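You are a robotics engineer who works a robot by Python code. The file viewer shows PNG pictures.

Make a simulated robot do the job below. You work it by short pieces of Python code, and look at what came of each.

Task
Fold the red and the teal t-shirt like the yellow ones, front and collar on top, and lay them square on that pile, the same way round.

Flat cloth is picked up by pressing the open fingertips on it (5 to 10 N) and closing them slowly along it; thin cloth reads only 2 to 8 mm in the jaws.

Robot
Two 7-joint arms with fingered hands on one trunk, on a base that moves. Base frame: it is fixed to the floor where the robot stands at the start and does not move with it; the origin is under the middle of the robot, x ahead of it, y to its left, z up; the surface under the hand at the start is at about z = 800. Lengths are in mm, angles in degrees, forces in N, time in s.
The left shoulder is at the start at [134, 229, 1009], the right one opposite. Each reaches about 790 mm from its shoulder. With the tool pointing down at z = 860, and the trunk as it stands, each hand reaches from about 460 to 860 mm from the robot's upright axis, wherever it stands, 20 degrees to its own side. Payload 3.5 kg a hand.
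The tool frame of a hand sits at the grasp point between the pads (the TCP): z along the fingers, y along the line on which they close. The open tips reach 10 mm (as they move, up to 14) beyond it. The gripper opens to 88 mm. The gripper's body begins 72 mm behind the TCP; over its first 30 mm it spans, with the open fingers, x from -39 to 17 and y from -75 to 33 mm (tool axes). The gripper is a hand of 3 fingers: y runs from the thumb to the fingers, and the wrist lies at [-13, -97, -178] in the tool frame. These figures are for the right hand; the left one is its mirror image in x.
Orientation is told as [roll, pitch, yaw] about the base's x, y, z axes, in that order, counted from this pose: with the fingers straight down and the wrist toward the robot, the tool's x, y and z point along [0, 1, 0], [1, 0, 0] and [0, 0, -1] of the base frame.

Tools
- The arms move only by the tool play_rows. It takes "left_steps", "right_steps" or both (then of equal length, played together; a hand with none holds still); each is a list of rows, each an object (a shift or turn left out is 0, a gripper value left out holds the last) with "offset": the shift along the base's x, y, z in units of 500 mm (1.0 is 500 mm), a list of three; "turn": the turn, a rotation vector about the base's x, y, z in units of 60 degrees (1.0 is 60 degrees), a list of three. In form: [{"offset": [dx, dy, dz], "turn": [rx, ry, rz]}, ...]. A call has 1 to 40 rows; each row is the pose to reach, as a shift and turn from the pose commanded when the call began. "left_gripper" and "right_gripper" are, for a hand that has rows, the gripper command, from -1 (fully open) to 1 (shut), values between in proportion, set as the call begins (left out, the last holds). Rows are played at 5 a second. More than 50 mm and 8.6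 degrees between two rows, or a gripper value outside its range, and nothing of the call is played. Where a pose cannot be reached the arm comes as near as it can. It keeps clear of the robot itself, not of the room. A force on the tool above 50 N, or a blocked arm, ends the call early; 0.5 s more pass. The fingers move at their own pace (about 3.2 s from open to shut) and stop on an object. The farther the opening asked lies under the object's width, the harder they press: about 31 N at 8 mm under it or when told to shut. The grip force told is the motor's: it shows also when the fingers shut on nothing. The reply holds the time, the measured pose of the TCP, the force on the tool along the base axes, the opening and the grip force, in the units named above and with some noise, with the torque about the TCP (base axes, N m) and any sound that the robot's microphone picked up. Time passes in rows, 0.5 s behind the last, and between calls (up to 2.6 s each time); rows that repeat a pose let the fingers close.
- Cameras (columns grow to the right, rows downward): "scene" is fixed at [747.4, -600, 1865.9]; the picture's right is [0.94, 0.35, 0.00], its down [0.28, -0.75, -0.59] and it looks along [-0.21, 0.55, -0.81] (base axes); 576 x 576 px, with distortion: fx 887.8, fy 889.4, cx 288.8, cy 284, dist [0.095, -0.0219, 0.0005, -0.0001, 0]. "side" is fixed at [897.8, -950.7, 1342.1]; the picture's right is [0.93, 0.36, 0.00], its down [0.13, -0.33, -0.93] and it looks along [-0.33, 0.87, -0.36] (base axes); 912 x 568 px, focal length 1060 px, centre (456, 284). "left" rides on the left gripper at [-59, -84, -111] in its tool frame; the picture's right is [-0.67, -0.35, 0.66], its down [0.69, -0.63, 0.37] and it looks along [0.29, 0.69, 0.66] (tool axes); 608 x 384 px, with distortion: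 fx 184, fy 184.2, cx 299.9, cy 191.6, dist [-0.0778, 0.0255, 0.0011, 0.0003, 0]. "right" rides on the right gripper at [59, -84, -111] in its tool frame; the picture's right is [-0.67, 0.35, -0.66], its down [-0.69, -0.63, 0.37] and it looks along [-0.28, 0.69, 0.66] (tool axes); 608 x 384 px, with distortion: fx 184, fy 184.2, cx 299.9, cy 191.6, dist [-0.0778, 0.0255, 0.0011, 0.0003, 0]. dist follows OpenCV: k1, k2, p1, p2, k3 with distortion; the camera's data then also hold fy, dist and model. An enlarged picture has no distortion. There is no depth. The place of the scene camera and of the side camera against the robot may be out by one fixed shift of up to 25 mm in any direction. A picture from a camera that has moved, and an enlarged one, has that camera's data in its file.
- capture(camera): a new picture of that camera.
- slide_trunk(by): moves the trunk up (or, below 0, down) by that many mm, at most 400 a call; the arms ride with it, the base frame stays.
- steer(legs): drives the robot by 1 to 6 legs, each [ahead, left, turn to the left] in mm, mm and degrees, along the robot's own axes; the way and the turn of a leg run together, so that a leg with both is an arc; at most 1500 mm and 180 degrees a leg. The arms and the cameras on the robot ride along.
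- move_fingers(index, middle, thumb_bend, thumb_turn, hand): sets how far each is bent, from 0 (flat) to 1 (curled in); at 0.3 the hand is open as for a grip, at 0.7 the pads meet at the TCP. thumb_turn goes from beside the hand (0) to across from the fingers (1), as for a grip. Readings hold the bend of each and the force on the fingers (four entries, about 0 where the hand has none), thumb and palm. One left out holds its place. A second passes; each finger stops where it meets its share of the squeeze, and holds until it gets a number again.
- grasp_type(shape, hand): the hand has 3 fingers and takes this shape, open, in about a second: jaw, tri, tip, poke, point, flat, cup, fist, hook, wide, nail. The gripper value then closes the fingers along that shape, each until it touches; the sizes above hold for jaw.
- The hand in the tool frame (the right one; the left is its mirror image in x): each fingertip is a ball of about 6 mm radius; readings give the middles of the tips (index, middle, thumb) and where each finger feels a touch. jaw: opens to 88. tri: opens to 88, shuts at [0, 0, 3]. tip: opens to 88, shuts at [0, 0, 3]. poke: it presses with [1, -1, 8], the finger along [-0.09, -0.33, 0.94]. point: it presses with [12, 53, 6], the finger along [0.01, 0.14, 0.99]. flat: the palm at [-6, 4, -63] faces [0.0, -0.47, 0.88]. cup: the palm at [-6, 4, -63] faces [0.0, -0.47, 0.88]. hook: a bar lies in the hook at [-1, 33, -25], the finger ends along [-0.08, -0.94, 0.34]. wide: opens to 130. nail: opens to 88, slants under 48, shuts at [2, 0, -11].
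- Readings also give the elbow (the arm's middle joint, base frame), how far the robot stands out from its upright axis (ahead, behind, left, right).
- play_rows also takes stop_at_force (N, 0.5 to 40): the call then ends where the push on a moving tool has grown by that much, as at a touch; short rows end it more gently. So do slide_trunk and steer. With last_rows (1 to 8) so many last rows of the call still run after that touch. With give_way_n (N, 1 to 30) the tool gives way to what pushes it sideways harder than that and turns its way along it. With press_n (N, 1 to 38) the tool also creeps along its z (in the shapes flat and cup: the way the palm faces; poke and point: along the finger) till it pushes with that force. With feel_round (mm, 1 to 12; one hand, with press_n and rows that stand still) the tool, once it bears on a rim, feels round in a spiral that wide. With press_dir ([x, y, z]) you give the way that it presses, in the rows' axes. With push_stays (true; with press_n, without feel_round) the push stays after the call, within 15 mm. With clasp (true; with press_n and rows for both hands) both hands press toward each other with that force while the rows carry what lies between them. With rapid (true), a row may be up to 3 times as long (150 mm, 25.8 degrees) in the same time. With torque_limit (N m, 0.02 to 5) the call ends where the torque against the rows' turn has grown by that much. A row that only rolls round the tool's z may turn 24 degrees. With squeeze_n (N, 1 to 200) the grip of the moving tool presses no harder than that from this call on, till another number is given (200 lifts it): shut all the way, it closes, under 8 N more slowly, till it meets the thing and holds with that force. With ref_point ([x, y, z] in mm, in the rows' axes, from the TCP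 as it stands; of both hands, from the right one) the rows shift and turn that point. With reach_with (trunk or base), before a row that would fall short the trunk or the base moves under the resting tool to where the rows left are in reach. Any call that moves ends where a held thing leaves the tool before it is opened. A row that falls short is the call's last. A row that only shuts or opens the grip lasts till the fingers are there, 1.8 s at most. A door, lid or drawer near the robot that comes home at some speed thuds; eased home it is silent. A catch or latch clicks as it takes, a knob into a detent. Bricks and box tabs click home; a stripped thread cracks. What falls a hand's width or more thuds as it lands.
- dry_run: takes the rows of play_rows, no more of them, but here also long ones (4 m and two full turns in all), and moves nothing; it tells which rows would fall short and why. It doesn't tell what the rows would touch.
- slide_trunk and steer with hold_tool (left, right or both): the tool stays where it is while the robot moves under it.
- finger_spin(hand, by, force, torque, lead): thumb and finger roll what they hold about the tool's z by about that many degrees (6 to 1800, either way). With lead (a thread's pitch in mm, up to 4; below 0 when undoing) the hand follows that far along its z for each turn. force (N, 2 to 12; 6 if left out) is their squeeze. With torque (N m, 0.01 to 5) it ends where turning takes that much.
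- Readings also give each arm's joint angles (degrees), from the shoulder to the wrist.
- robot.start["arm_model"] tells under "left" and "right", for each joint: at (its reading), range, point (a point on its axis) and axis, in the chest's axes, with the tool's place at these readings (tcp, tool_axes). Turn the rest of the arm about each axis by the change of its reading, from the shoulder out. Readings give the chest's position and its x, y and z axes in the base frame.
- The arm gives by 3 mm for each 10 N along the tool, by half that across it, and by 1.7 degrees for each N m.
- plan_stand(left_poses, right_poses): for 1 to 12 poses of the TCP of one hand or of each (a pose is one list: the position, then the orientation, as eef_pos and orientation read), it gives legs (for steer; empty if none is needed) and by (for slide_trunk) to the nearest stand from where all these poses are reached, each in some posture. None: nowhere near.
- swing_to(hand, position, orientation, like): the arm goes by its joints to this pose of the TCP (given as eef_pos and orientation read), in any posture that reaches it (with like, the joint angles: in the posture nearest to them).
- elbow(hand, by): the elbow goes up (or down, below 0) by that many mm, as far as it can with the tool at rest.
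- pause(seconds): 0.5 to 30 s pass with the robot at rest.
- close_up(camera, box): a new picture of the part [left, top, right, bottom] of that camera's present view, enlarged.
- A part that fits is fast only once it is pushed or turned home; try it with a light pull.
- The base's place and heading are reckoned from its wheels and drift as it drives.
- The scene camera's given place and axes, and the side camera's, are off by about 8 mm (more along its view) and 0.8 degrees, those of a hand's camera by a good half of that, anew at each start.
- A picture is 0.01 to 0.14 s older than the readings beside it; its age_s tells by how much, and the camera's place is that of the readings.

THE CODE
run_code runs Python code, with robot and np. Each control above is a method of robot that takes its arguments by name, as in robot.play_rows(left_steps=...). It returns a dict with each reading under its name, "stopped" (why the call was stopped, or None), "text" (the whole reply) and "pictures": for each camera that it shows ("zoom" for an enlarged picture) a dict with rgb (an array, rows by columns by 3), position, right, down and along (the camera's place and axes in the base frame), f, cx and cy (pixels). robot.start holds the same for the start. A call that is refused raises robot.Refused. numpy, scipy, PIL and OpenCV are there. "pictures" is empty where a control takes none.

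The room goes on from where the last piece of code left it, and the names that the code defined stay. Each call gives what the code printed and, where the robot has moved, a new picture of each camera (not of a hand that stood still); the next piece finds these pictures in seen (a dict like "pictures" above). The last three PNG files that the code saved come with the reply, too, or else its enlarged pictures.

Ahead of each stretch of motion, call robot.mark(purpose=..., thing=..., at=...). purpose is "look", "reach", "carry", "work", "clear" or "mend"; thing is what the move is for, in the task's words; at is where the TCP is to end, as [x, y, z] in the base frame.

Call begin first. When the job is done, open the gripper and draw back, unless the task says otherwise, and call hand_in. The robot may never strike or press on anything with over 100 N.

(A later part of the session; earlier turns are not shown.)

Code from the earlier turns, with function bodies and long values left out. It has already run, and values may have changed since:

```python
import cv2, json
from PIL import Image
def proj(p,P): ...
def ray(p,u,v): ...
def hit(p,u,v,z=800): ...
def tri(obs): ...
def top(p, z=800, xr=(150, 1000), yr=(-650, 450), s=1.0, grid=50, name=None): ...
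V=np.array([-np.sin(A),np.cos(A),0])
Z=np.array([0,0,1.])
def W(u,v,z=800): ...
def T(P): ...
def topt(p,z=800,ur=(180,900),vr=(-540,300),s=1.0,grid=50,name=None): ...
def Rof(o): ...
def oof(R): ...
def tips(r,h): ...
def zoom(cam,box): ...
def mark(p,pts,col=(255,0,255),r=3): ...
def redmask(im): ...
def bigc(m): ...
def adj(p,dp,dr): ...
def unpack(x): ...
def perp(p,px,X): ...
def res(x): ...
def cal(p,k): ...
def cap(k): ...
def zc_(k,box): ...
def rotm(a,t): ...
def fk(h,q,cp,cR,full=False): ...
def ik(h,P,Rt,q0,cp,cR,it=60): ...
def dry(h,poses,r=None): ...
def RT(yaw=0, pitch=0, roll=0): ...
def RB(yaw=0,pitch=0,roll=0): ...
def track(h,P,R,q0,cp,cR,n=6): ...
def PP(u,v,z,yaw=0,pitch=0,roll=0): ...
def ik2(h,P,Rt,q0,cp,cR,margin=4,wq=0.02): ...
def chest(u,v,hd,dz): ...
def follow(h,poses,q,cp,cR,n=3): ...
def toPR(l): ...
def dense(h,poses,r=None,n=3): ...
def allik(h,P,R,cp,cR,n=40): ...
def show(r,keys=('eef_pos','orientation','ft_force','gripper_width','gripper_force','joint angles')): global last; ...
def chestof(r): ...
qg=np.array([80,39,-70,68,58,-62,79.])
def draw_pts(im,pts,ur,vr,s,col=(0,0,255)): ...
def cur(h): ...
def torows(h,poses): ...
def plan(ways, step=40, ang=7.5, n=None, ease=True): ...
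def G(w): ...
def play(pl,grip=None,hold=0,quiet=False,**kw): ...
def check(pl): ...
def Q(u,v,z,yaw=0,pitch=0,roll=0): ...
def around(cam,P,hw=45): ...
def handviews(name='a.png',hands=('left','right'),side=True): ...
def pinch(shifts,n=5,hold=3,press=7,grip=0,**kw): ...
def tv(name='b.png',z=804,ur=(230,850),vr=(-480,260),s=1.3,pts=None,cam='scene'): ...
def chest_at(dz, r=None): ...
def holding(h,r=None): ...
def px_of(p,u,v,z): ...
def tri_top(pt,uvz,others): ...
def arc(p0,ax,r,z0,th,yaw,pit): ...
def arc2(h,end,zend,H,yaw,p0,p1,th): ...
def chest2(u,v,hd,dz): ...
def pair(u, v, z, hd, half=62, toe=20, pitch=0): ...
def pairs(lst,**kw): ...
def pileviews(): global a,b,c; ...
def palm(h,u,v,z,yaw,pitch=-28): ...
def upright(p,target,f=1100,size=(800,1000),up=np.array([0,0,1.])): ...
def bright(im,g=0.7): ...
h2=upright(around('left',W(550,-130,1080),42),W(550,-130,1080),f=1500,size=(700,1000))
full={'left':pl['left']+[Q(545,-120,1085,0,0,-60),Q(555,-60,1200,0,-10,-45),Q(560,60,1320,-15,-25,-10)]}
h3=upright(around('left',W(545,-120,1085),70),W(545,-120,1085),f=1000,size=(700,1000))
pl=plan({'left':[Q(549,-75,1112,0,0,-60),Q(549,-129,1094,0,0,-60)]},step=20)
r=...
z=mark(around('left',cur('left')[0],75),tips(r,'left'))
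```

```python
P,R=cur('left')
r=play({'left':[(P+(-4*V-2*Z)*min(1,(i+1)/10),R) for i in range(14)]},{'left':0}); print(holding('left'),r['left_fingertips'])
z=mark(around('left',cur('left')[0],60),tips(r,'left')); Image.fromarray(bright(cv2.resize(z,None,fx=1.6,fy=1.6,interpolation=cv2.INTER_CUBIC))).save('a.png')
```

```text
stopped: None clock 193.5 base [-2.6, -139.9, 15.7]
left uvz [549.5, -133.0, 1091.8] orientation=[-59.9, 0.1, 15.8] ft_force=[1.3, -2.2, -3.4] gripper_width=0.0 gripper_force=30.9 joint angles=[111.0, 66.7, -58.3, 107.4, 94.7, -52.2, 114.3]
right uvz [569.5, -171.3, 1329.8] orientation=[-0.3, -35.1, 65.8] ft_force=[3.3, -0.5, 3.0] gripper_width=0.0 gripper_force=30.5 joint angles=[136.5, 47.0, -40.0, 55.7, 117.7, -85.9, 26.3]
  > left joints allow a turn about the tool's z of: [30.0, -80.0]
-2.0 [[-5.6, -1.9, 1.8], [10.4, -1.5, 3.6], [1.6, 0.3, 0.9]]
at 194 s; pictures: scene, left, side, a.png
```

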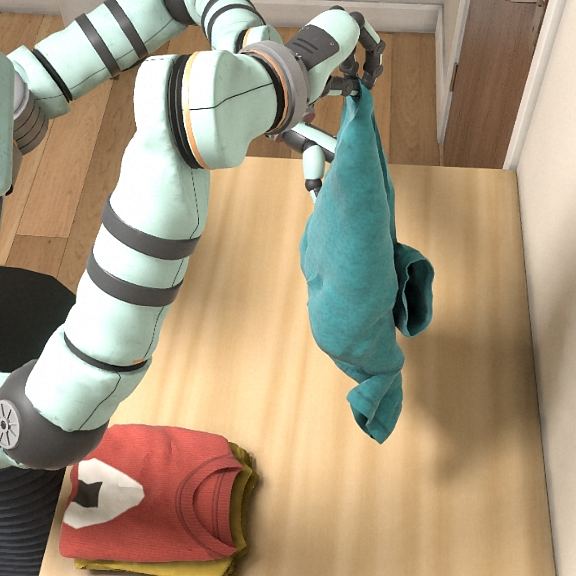

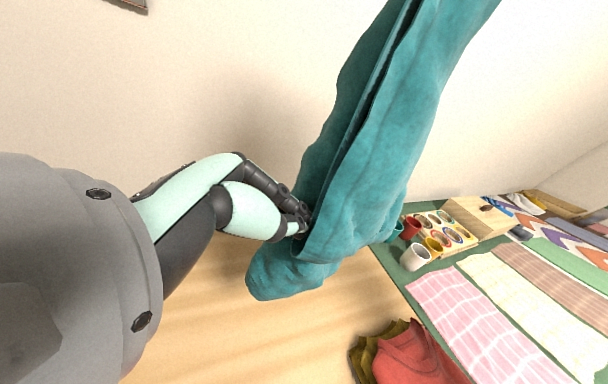

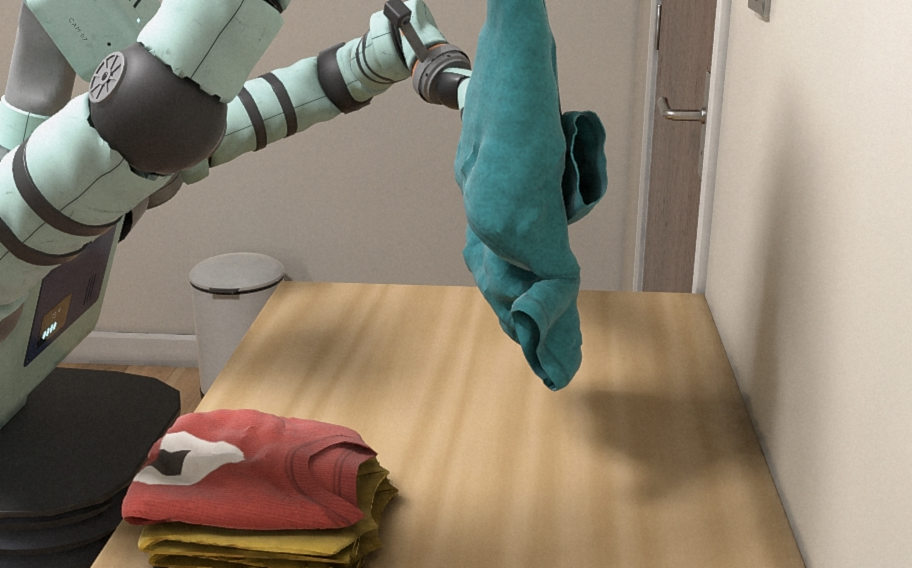

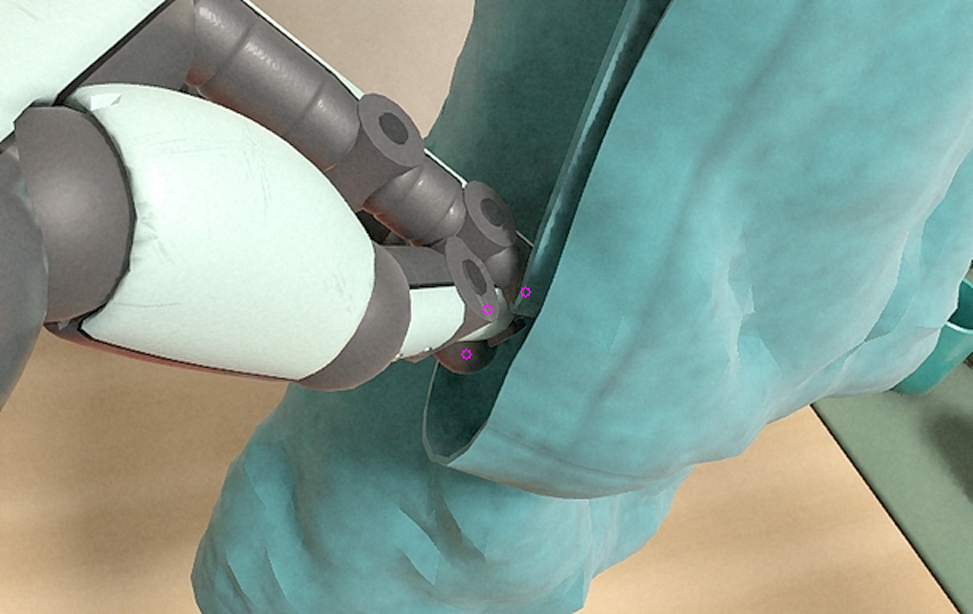

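```python
robot.mark(purpose='mend',thing='teal t-shirt, second hem corner',at=W(540,-140,1088).tolist())
pl=plan({'left':[Q(562,-88,1105,-25,0,-62)]},n=8)
if check(pl): r=play(pl,{'left':50})
h4=upright(around('left',W(548,-120,1085),70),W(548,-120,1085),f=800,size=(700,900))
Image.fromarray(bright(h4['rgb'])).save('a.png'); print(T(h4['position']))
```

```text
dry: every row is in reach
stopped: None clock 195.4 base [-2.6, -139.9, 15.7]
left uvz [561.7, -87.8, 1105.5] orientation=[-62.1, -0.3, -9.6] ft_force=[2.6, -2.6, -3.7] gripper_width=49.3 gripper_force=0.1 joint angles=[100.7, 61.0, -43.8, 83.9, 141.1, -66.5, 60.8]
right uvz [569.7, -171.3, 1329.7] orientation=[-0.3, -35.1, 65.8] ft_force=[3.5, -0.7, 2.9] gripper_width=0.0 gripper_force=31.8 joint angles=[136.2, 47.1, -40.0, 56.0, 117.7, -85.8, 26.3]
  > left joints allow a turn about the tool's z of: [90.0, -70.0]
[ 513.79209131   11.91204868 1209.1       ]
at 197 s; pictures: scene, left, side, a.png
```

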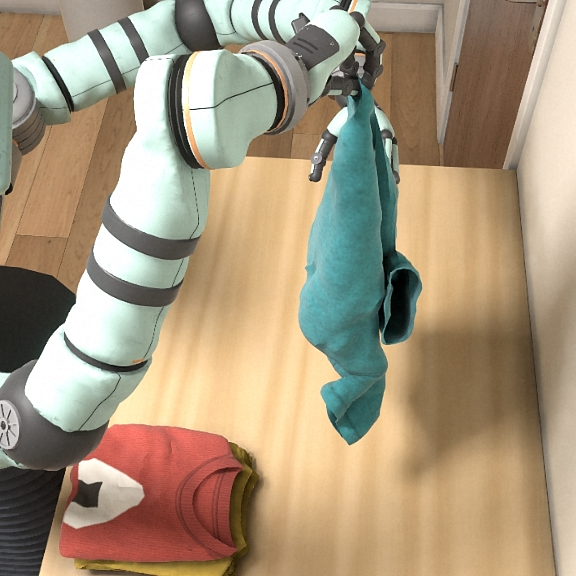

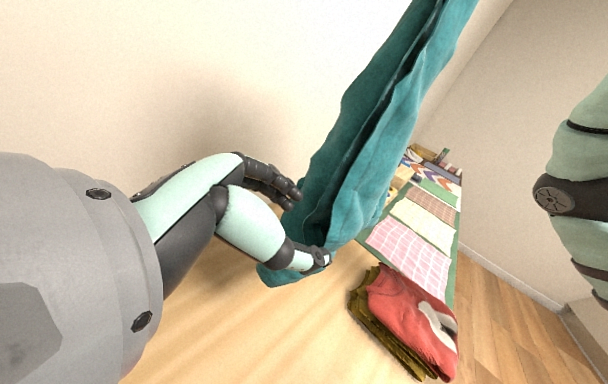

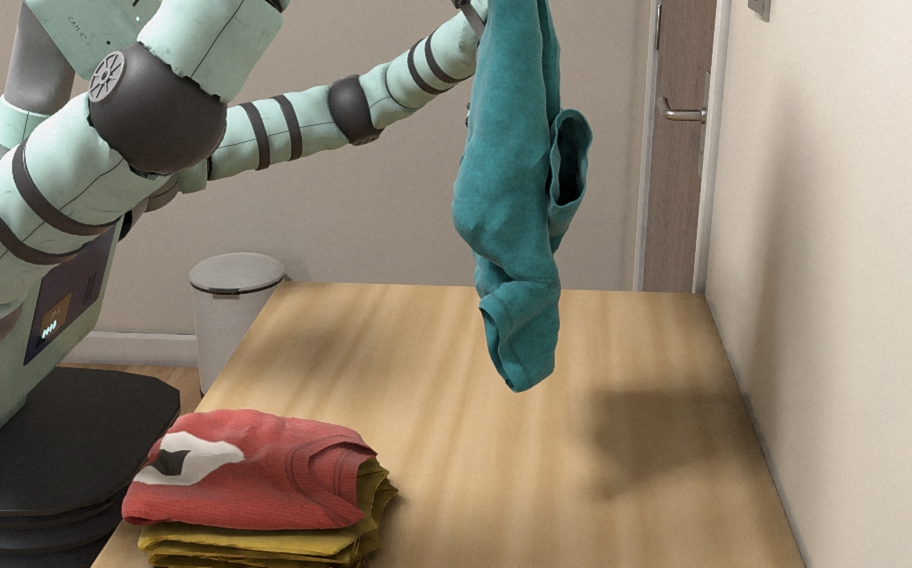

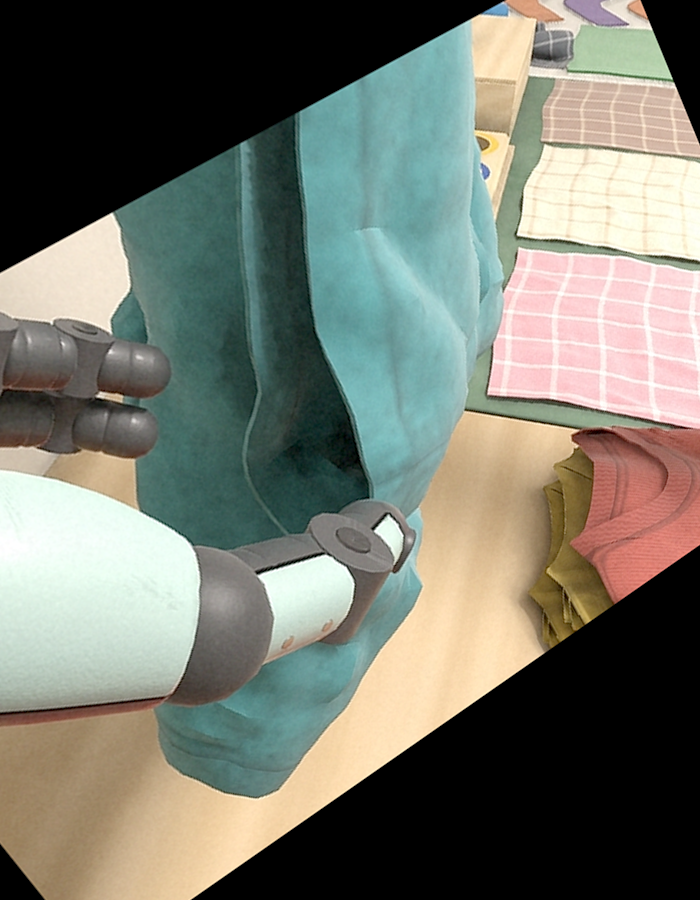

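```python
h5=upright(around('left',W(548,-120,1085),70),W(548,-120,1085),f=800,size=(700,900))
pl=plan({'left':[Q(556,-112,1099,-25,0,-62),Q(544,-142,1090,-25,0,-62)]},n=8)
if check(pl): r=play(pl,hold=2)
z=mark(around('left',cur('left')[0],70),tips(r,'left'))
Image.fromarray(bright(cv2.resize(z,None,fx=1.6,fy=1.6,interpolation=cv2.INTER_CUBIC))).save('a.png'); Image.fromarray(bright(h5['rgb'])).save('b.png')
```

```text
dry: every row is in reach
stopped: None clock 200.5 base [-2.6, -139.9, 15.7]
left uvz [543.8, -142.6, 1089.7] orientation=[-62.3, 0.2, -9.0] ft_force=[2.3, -1.7, -2.1] gripper_width=49.3 gripper_force=0.0 joint angles=[102.1, 57.7, -47.6, 90.4, 131.2, -57.7, 67.6]
right uvz [569.5, -171.4, 1329.8] orientation=[-0.3, -35.1, 65.8] ft_force=[3.5, -0.7, 2.8] gripper_width=0.0 gripper_force=31.2 joint angles=[136.2, 47.1, -40.0, 56.0, 117.7, -85.8, 26.3]
  > left joints allow a turn about the tool's z of: [100.0, -80.0]
at 201 s; pictures: scene, left, side, a.png, b.png
```

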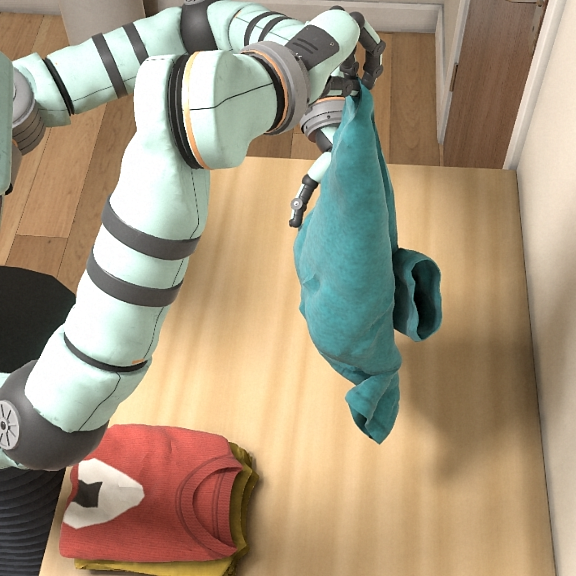

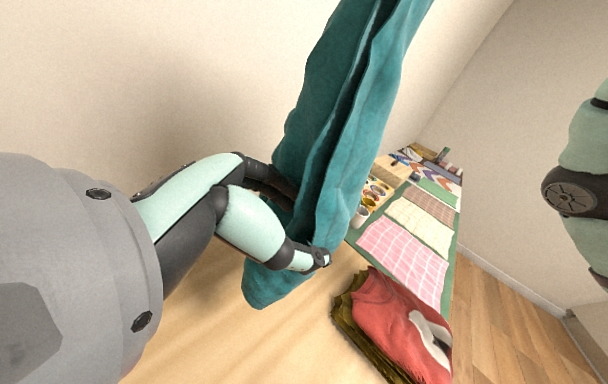

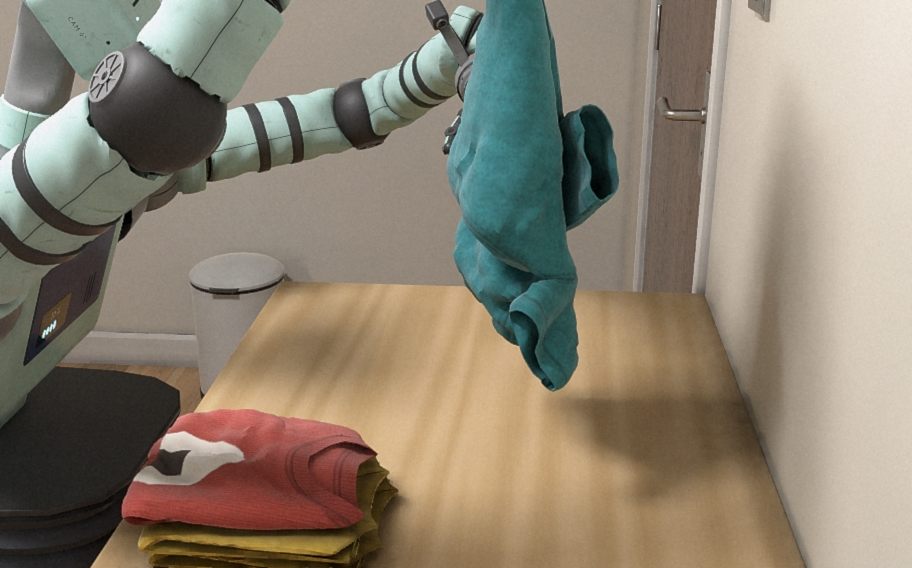

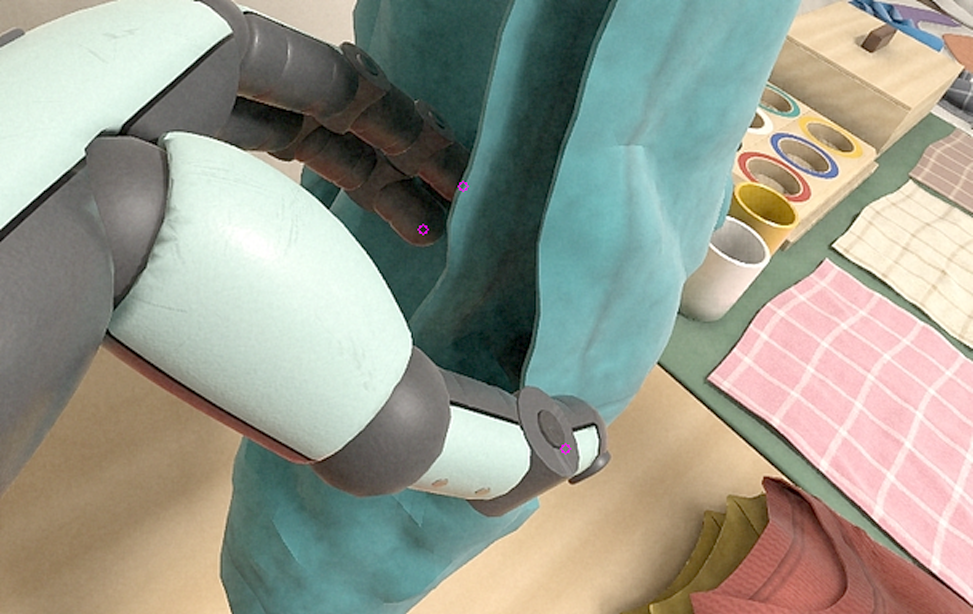

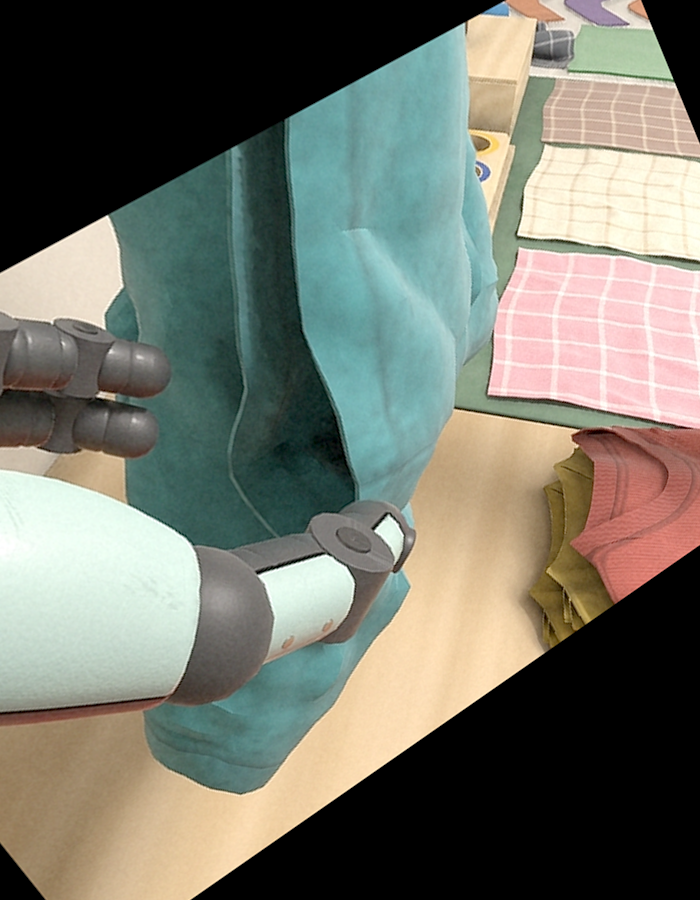

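```python
P,R=cur('left'); fw=R[:,2].copy(); fw[2]=0; fw/=np.linalg.norm(fw)
r=play({'left':[(P+(18*fw-5*R[:,1]-3*Z)*min(1,(i+1)/8),R) for i in range(11)]},{'left':0}); print(holding('left'),r['left_fingertips'])
z=mark(around('left',cur('left')[0],60),tips(r,'left')); Image.fromarray(bright(cv2.resize(z,None,fx=1.6,fy=1.6,interpolation=cv2.INTER_CUBIC))).save('a.png')
```

```text
stopped: None clock 203.7 base [-2.6, -139.9, 15.7]
left uvz [531.5, -157.0, 1087.1] orientation=[-62.4, 0.2, -9.0] ft_force=[2.8, -2.3, -1.4] gripper_width=0.0 gripper_force=4.9 joint angles=[102.7, 57.5, -48.8, 93.5, 127.9, -54.9, 70.8]
right uvz [569.5, -171.4, 1329.8] orientation=[-0.3, -35.1, 65.8] ft_force=[3.5, -0.7, 2.8] gripper_width=0.0 gripper_force=30.5 joint angles=[136.2, 47.1, -40.0, 56.0, 117.7, -85.8, 26.3]
  > left joints allow a turn about the tool's z of: [100.0, -80.0]
10.6 [[-5.2, 5.3, 4.7], [8.8, 1.6, 5.0], [-0.1, -7.1, 3.2]]
at 205 s; pictures: scene, left, side, a.png
```

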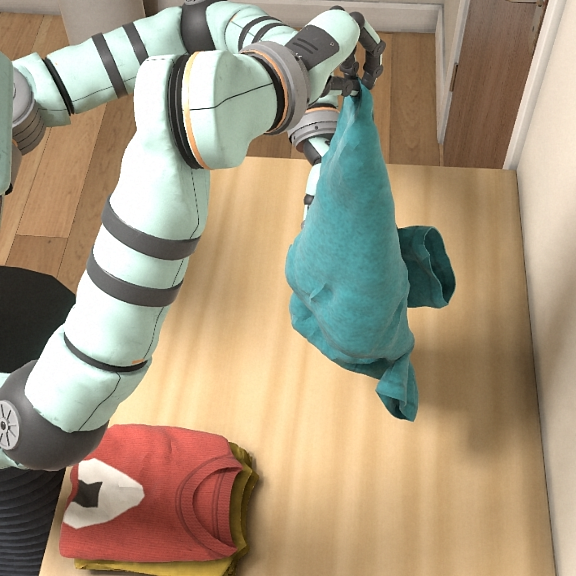

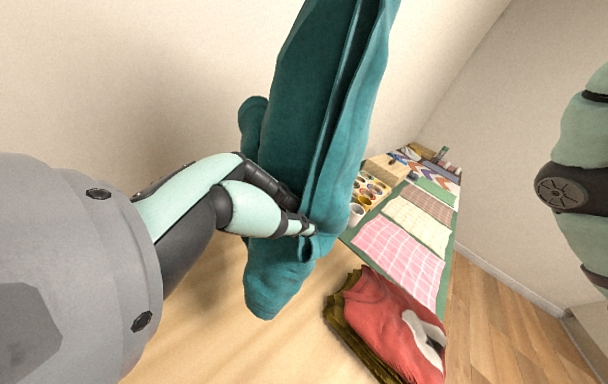

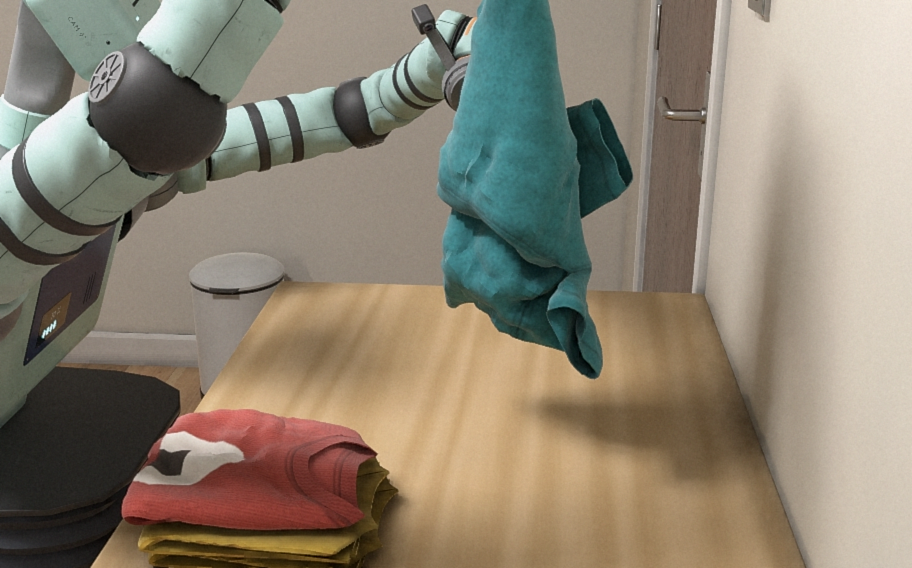

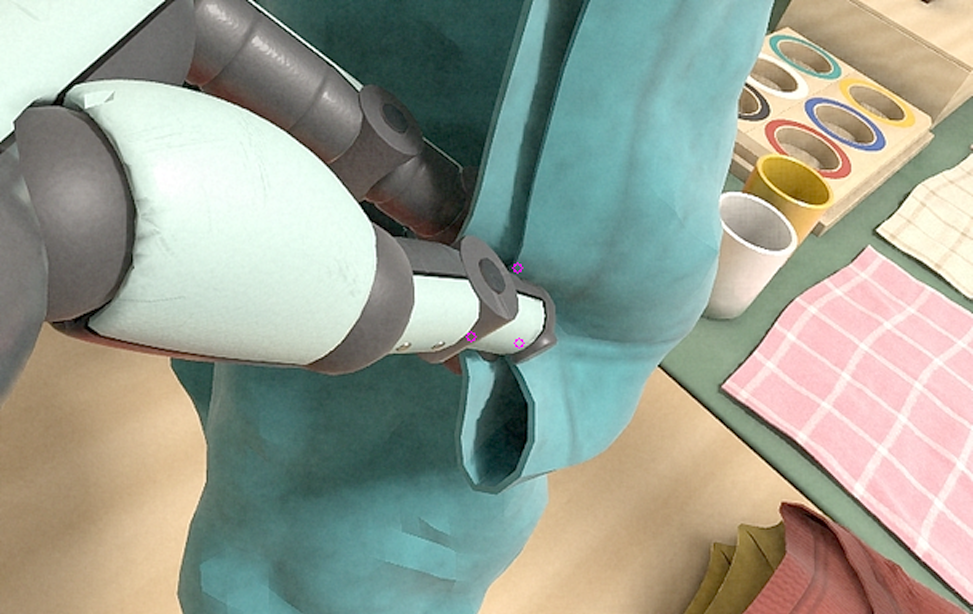

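```python
robot.mark(purpose='work',thing='teal t-shirt, spread by the hem',at=W(560,85,1270).tolist())
Lw=[];Rw=[]
for k,t in enumerate(np.radians([25,45,68,90])):
    f=(k+1)/4; pr=np.array([569-9*f,-171+21*f,1330-60*f]); d=236
    Rw.append(Q(*pr,50-35*f,-35+12*f)); Lw.append(Q(pr[0]-35*(1-f),pr[1]+d*np.sin(t),pr[2]-d*np.cos(t),-25+10*f,-20*f,-62+47*f))
pl=plan({'left':Lw,'right':Rw},step=20)
if check(pl): r=play(pl,hold=2)
print(holding('left'),holding('right'))
```

```text
dry: every row is in reach
stopped: None clock 208.8 base [-2.6, -139.8, 15.7]
left uvz [560.0, 87.0, 1269.7] orientation=[-14.5, -20.1, 0.5] ft_force=[1.3, -1.2, -2.4] gripper_width=0.0 gripper_force=31.2 joint angles=[131.5, 71.6, -47.8, 70.7, 125.7, -102.2, 56.8]
right uvz [559.6, -148.8, 1269.4] orientation=[0.2, -22.9, 30.4] ft_force=[1.4, -0.6, 1.4] gripper_width=0.0 gripper_force=31.5 joint angles=[145.5, 45.4, -61.7, 69.2, 107.5, -102.7, 76.0]
  > left joints allow a turn about the tool's z of: [60.0, -90.0]
  > right joints allow a turn about the tool's z of: [70.0, -70.0]
4.3 7.9
at 209 s; pictures: scene, right, left, side
```

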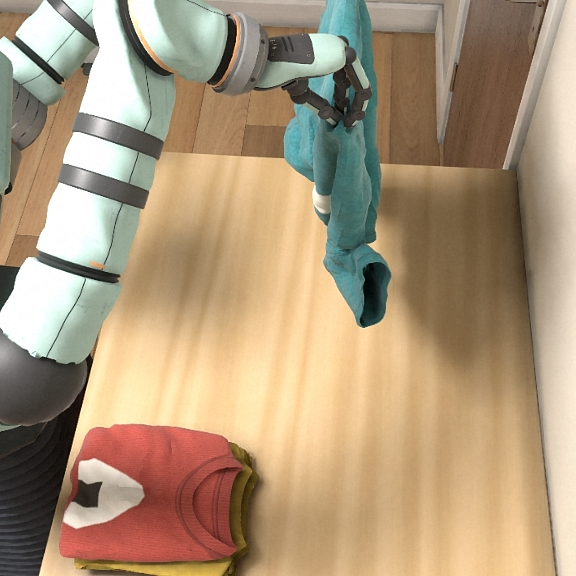

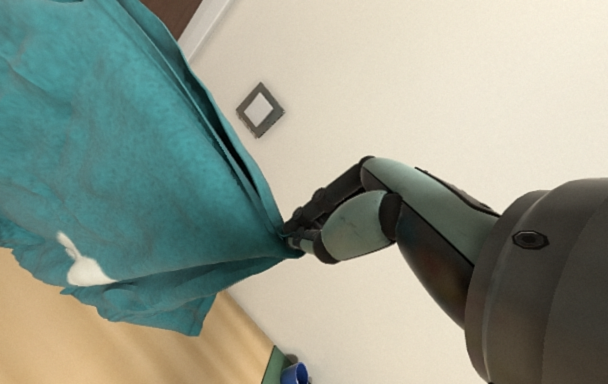

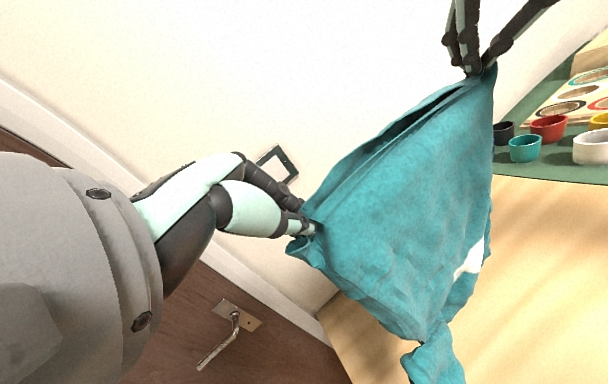

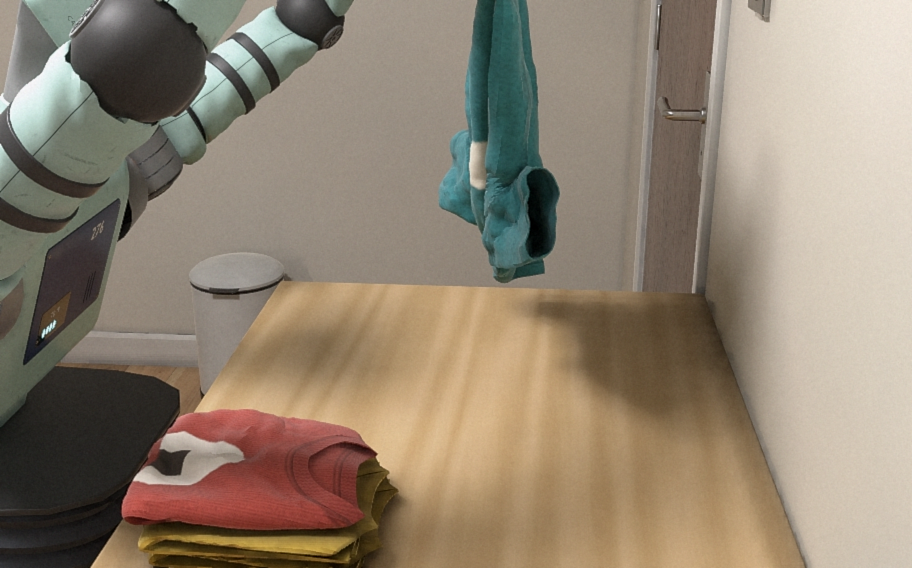

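```python
C=W(560,-30,1080)
u1=upright(cap('left'),C,f=330,size=(700,700)); u2=upright(cap('right'),C,f=330,size=(700,700))
Image.fromarray(bright(np.hstack([u1['rgb'],u2['rgb']]),0.8)).save('a.png')
z1_=mark(around('left',cur('left')[0],45),tips(last,'left')); z2_=mark(around('right',cur('right')[0],45),tips(last,'right'))
Image.fromarray(bright(np.hstack([z1_,z2_]))).save('b.png')
s=zc_('side',[280,0,760,300]); Image.fromarray(bright(s['rgb'],0.8)).save('c.png')
print(last['left_fingertips'])
```

```text
[[-6.1, 3.8, 4.0], [9.0, -2.5, 3.7], [0.1, -3.7, 3.5]]
at 210 s; pictures: a.png, b.png, c.png
```

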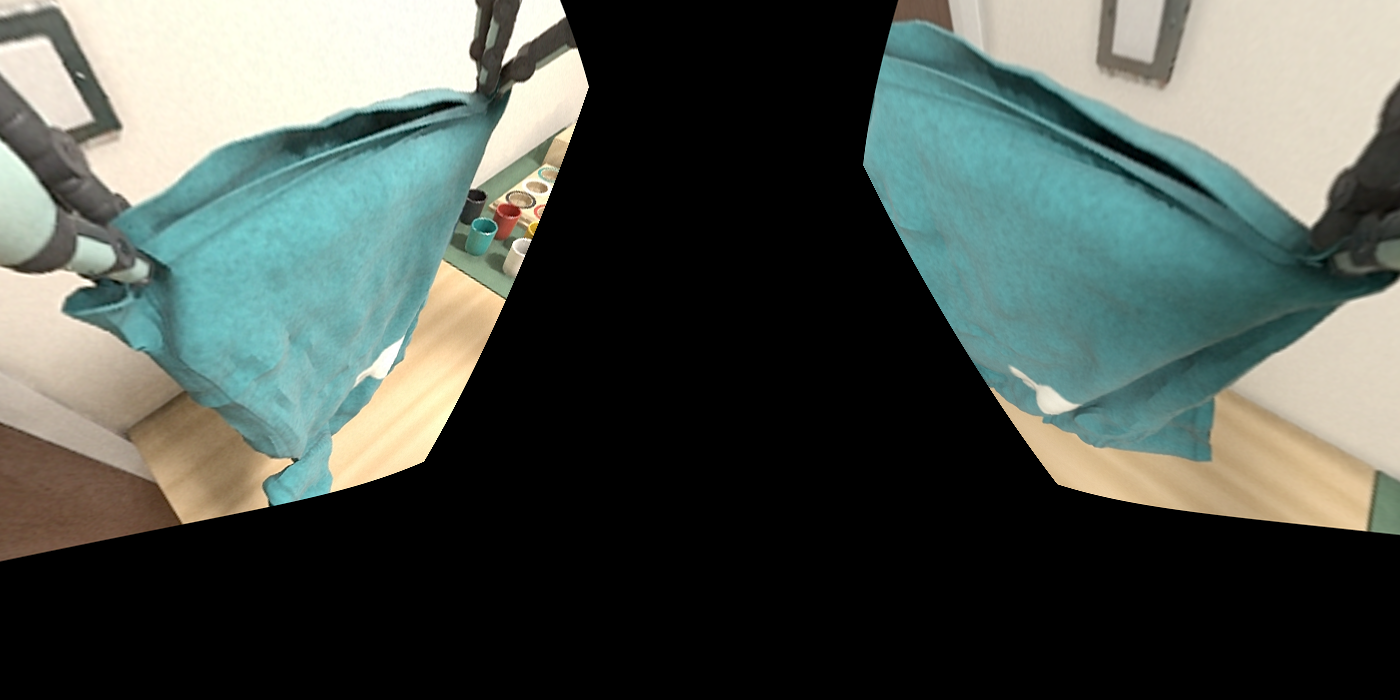

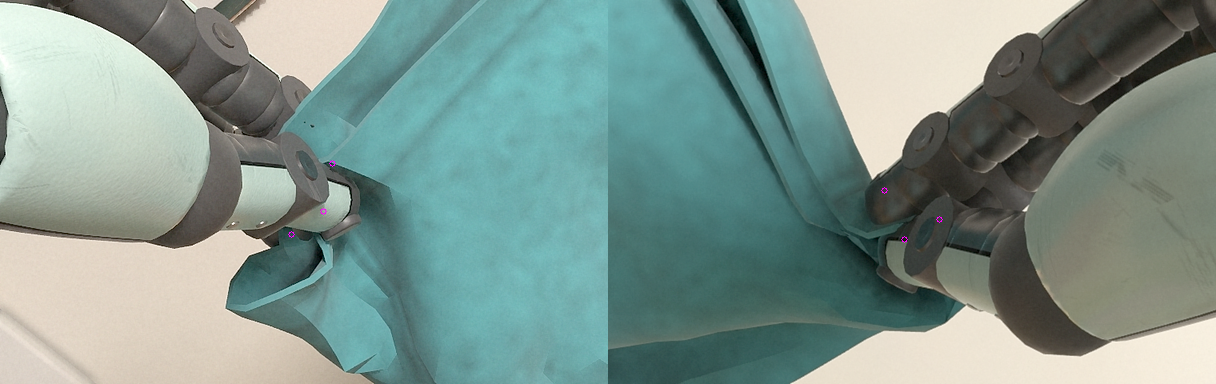

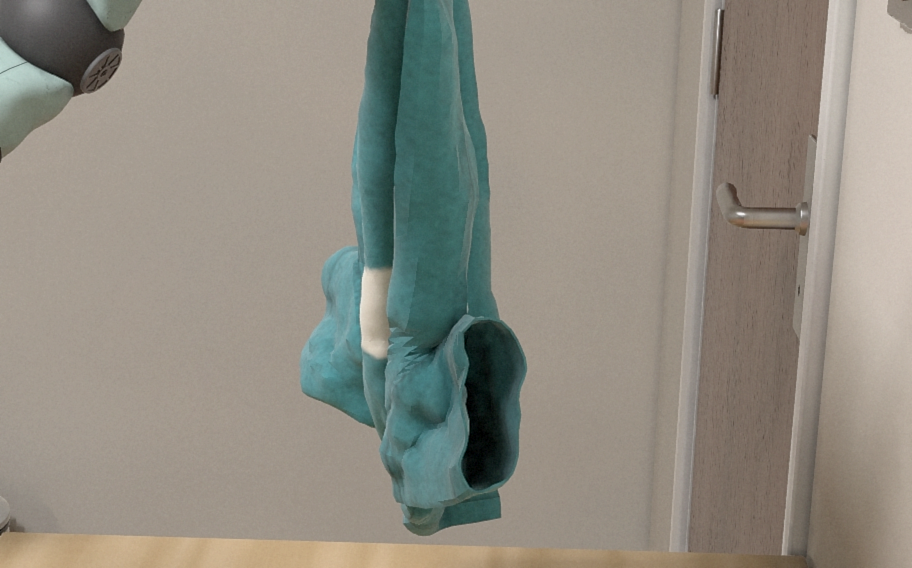

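```python
def feas(h,poses,c,q0=None,n=4):
    q=qg.copy() if q0 is None else np.array(q0,float); out=[]
    q,e=ik2(h,*poses[0],q,*c); out.append((round(e),q.round().astype(int).tolist()))
    for p in poses[1:]:
        es,q=follow(h,[p],q,*c,n=n); out.append((es[0],q.round().astype(int).tolist()))
    return out
for stand in [(-40,-30,0,10),(-40,-30,0,100),(-40,100,0,60),(-40,100,-25,60),(-40,-134,0,60)]:
    c=chest2(*stand); print(stand)
    for y in (-150,-180):
        s=allik('left',*Q(555,-20,814,y,6),*c,n=16)
        s=[(q.round().astype(int).tolist(),int(e[2])) for q,e in s if q[5]<0]
        print('  ',y,len(s),s[:1],s[-1:])
```

```text
(-40, -30, 0, 10)
   -150 7 [([95, 13, -29, 43, 143, -157, -36], 943)] [([130, 16, -143, 43, -141, -104, -96], 1083)]
   -180 2 [([120, 11, -116, 25, -160, -135, -96], 1029)] [([120, 11, -116, 25, -160, -135, -96], 1029)]
(-40, -30, 0, 100)
   -150 0 [] []
   -180 0 [] []
(-40, 100, 0, 60)
   -150 0 [] []
   -180 0 [] []
(-40, 100, -25, 60)
   -150 5 [([72, 24, -15, 59, 130, -150, -30], 929)] [([121, 34, -143, 59, -154, -81, -100], 1144)]
   -180 8 [([87, 31, -52, 46, 150, -141, -65], 999)] [([117, 27, -143, 46, -152, -103, -112], 1116)]
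(-40, -134, 0, 60)
   -150 7 [([87, 26, -47, 42, 144, -140, -62], 994)] [([117, 23, -143, 42, -149, -103, -107], 1108)]
   -180 6 [([93, 20, -53, 32, 154, -160, -77], 1011)] [([97, 22, -73, 33, 160, -144, -90], 1030)]
at 210 s; pictures: none, as the robot has not moved
```

```python
path=[Q(530,-20,814,0,-6),Q(540,-20,1060,0,10),Q(530,-150,1100,60,20),Q(520,-280,1100,120,30),Q(505,-361,1060,180,40),Q(400,-361,1025,180,42),Q(330,-361,950,180,42),Q(310,-361,900,180,38),Q(280,-361,950,180,22)]
for stand in [(-40,-134,0,10),(-40,-134,0,80),(-40,-30,0,10),(-40,-30,0,80),(-110,-134,0,10),(-110,-134,0,80)]:
    c=chest2(*stand); o=feas('right',path,c,n=6); print(stand,[e for e,q in o]); print('    ',o[0][1],o[4][1],o[7][1])
```

```text
(-40, -134, 0, 10) [0, 0, 0, 38, 10, 2, 17, 36, 42]
     [107, 19, -76, 88, 79, -109, 128] [148, 75, -100, 97, 160, -117, -91] [166, 86, -130, 140, 150, -88, -88]
(-40, -134, 0, 80) [0, 0, 0, 3, 0, 0, 13, 22, 2]
     [88, 11, -72, 76, 61, -99, 116] [94, 62, -44, 96, 160, -153, -60] [53, 61, -24, 140, 160, -157, -31]
(-40, -30, 0, 10) [0, 0, 0, 44, 8, 7, 5, 23, 53]
     [102, 38, -75, 107, 79, -108, 127] [159, 85, -117, 94, 160, -119, -107] [166, 121, -128, 140, 154, -123, -87]
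(-40, -30, 0, 80) [0, 0, 0, 9, 0, 0, 0, 3, 0]
     [83, 30, -73, 96, 62, -100, 117] [92, 78, -48, 93, 155, -142, -84] [6, 143, -8, 140, 133, -48, -129]
(-110, -134, 0, 10) [0, 12, 10, 21, 77, 185, 257, 268, 296]
     [104, 14, -69, 70, 70, -99, 109] [134, 30, -75, 6, 160, -160, -102] [114, 22, -72, 6, 160, -160, -94]
(-110, -134, 0, 80) [0, 12, 7, 4, 63, 160, 221, 225, 244]
     [92, 6, -71, 53, 58, -82, 99] [120, 27, -72, 6, 160, -160, -103] [99, 18, -71, 6, 160, -160, -97]
at 210 s; pictures: none, as the robot has not moved
```

```python
robot.mark(purpose='work',thing='teal t-shirt, lay flat back up',at=W(655,185,825).tolist())
r=robot.steer(legs=[[0,90,0]]); show(r); print(T([*r['robot x, y, heading'][:2],0]),holding('left'),holding('right'))
sep=np.linalg.norm(cur('left')[0]-cur('right')[0]); print(sep)
def two(u,v,z,hd,L,Rr,half=118):
    s=np.array([-np.sin(np.radians(hd)),np.cos(np.radians(hd))])
    return Q(u+half*s[0],v+half*s[1],z,*L),Q(u-half*s[0],v-half*s[1],z,*Rr)
turn=[two(555,-10,1260,-30,(-35,-27,-10),(5,-20)),two(545,-120,1240,-60,(-52,-35,-5),(-5,-17)),two(538,-205,1210,-90,(-62,-42,0),(-12,-15))]
lay=[two(538,-150,1165,-90,(-64,-40),(-12,-14)),two(538,-45,1085,-90,(-68,-34),(-10,-12)),two(538,65,970,-90,(-70,-28),(-6,-8)),two(538,148,872,-90,(-70,-24),(0,-4)),two(538,185,826,-90,(-70,-22),(5,0))]
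plA=plan({'left':[t[0] for t in turn],'right':[t[1] for t in turn]},step=25); print(len(plA['left']))
check({'left':plA['left']+[t[0] for t in lay],'right':plA['right']+[t[1] for t in lay]})
```

```text
stopped: None clock 211.7 base [-26.7, -60.0, 15.7]
left uvz [560.4, 174.5, 1269.8] orientation=[-14.5, -20.0, 0.5] ft_force=[0.8, -2.1, -2.0] gripper_width=0.0 gripper_force=30.9 joint angles=[131.5, 71.6, -47.9, 70.7, 125.7, -102.2, 56.9]
right uvz [560.4, -61.3, 1269.8] orientation=[0.2, -22.9, 30.4] ft_force=[-0.2, 1.2, 0.8] gripper_width=0.0 gripper_force=31.1 joint angles=[145.5, 45.4, -61.7, 69.0, 107.5, -102.7, 75.9]
[-41.93989639 -50.53647288   0.        ] 4.3 7.9
235.79533498354036
17
dry: right hand would fall short: row 22 (row 22: the arm would meet the robot's body; short by 17.0 mm and 2.0 degrees; the last pose is in reach with the trunk moved by 50.0 mm; with reach_with the robot looks for a place from which the rows are in reach)
at 212 s; pictures: scene, right, left, side
```

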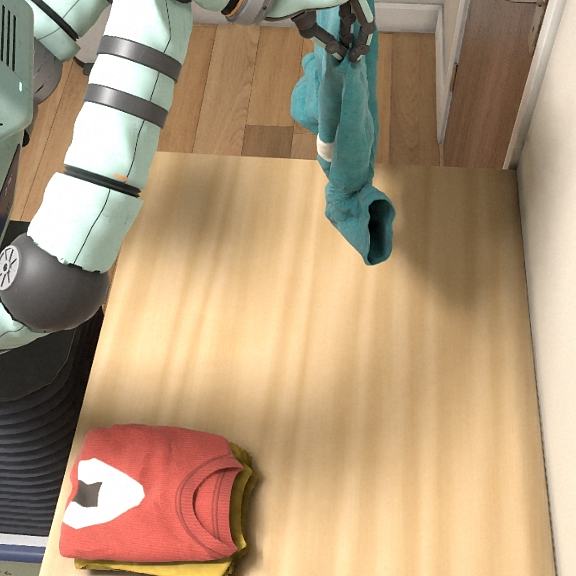

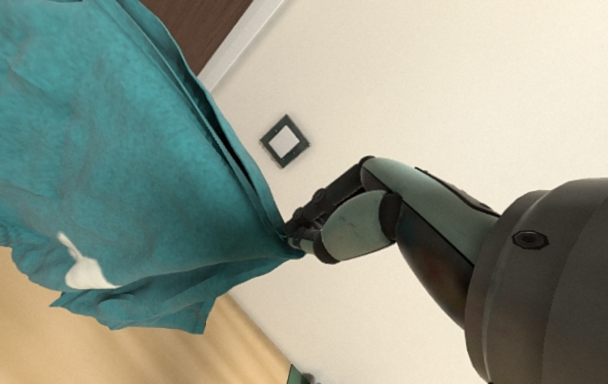

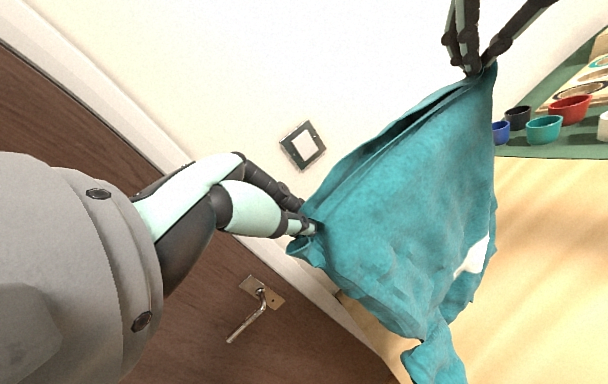

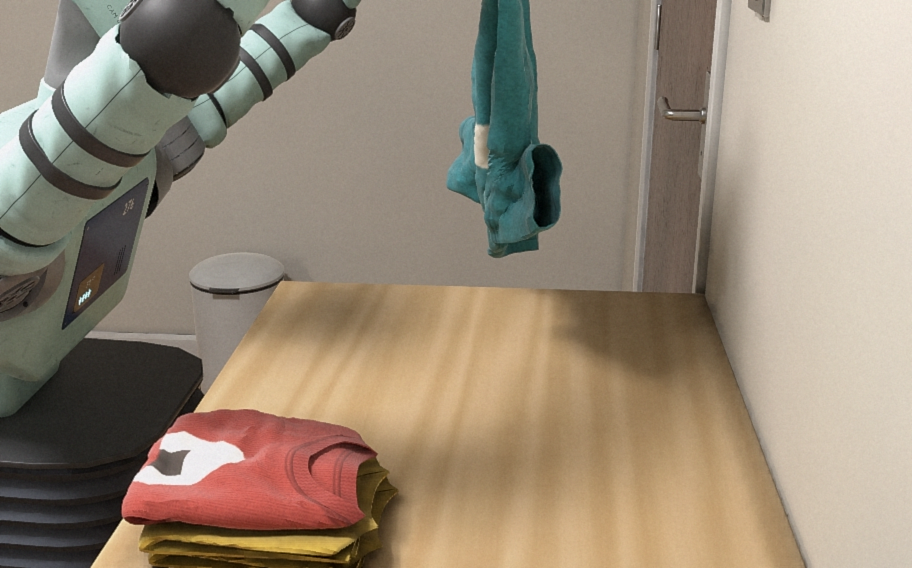

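```python
if check(plA): r=play(plA,hold=2)
print(holding('left'),holding('right'))
lay=[two(538,-150,1165,-90,(-64,-40),(-12,-14)),two(538,-45,1085,-90,(-68,-34),(-10,-10)),two(538,65,970,-90,(-70,-28),(-4,-2)),two(538,148,872,-90,(-70,-24),(4,8)),two(538,182,826,-90,(-70,-22),(10,14))]
plB=plan({'left':[t[0] for t in lay],'right':[t[1] for t in lay]},step=35); print(len(plB['left'])); check(plB)
s=zc_('side',[150,0,850,436]); Image.fromarray(bright(s['rgb'],0.8)).save('c.png')
```

```text
dry: every row is in reach
stopped: None clock 218.9 base [-26.6, -60.2, 15.7]
left uvz [657.6, -207.7, 1210.8] orientation=[0.0, -42.0, -46.0] ft_force=[0.4, -1.7, -3.6] gripper_width=0.0 gripper_force=31.3 joint angles=[132.7, 13.9, -31.4, 20.1, 110.1, -59.3, -14.6]
right uvz [420.4, -204.3, 1209.9] orientation=[0.0, -14.9, 3.8] ft_force=[2.1, -0.4, -0.1] gripper_width=0.0 gripper_force=30.8 joint angles=[161.8, 72.5, -79.5, 107.5, 141.4, -131.6, 124.0]
  > left joints allow a turn about the tool's z of: [0.0, 0.0]
  > right joints allow a turn about the tool's z of: [30.0, -90.0]
4.5 6.3
16
dry: right hand would fall short: row 16 (row 16: the arm would meet the robot's body; short by 9.0 mm and 1.0 degrees; the last pose is in reach with the trunk moved by 50.0 mm; with reach_with the robot looks for a place from which the rows are in reach)
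at 220 s; pictures: scene, right, left, side, c.png
```

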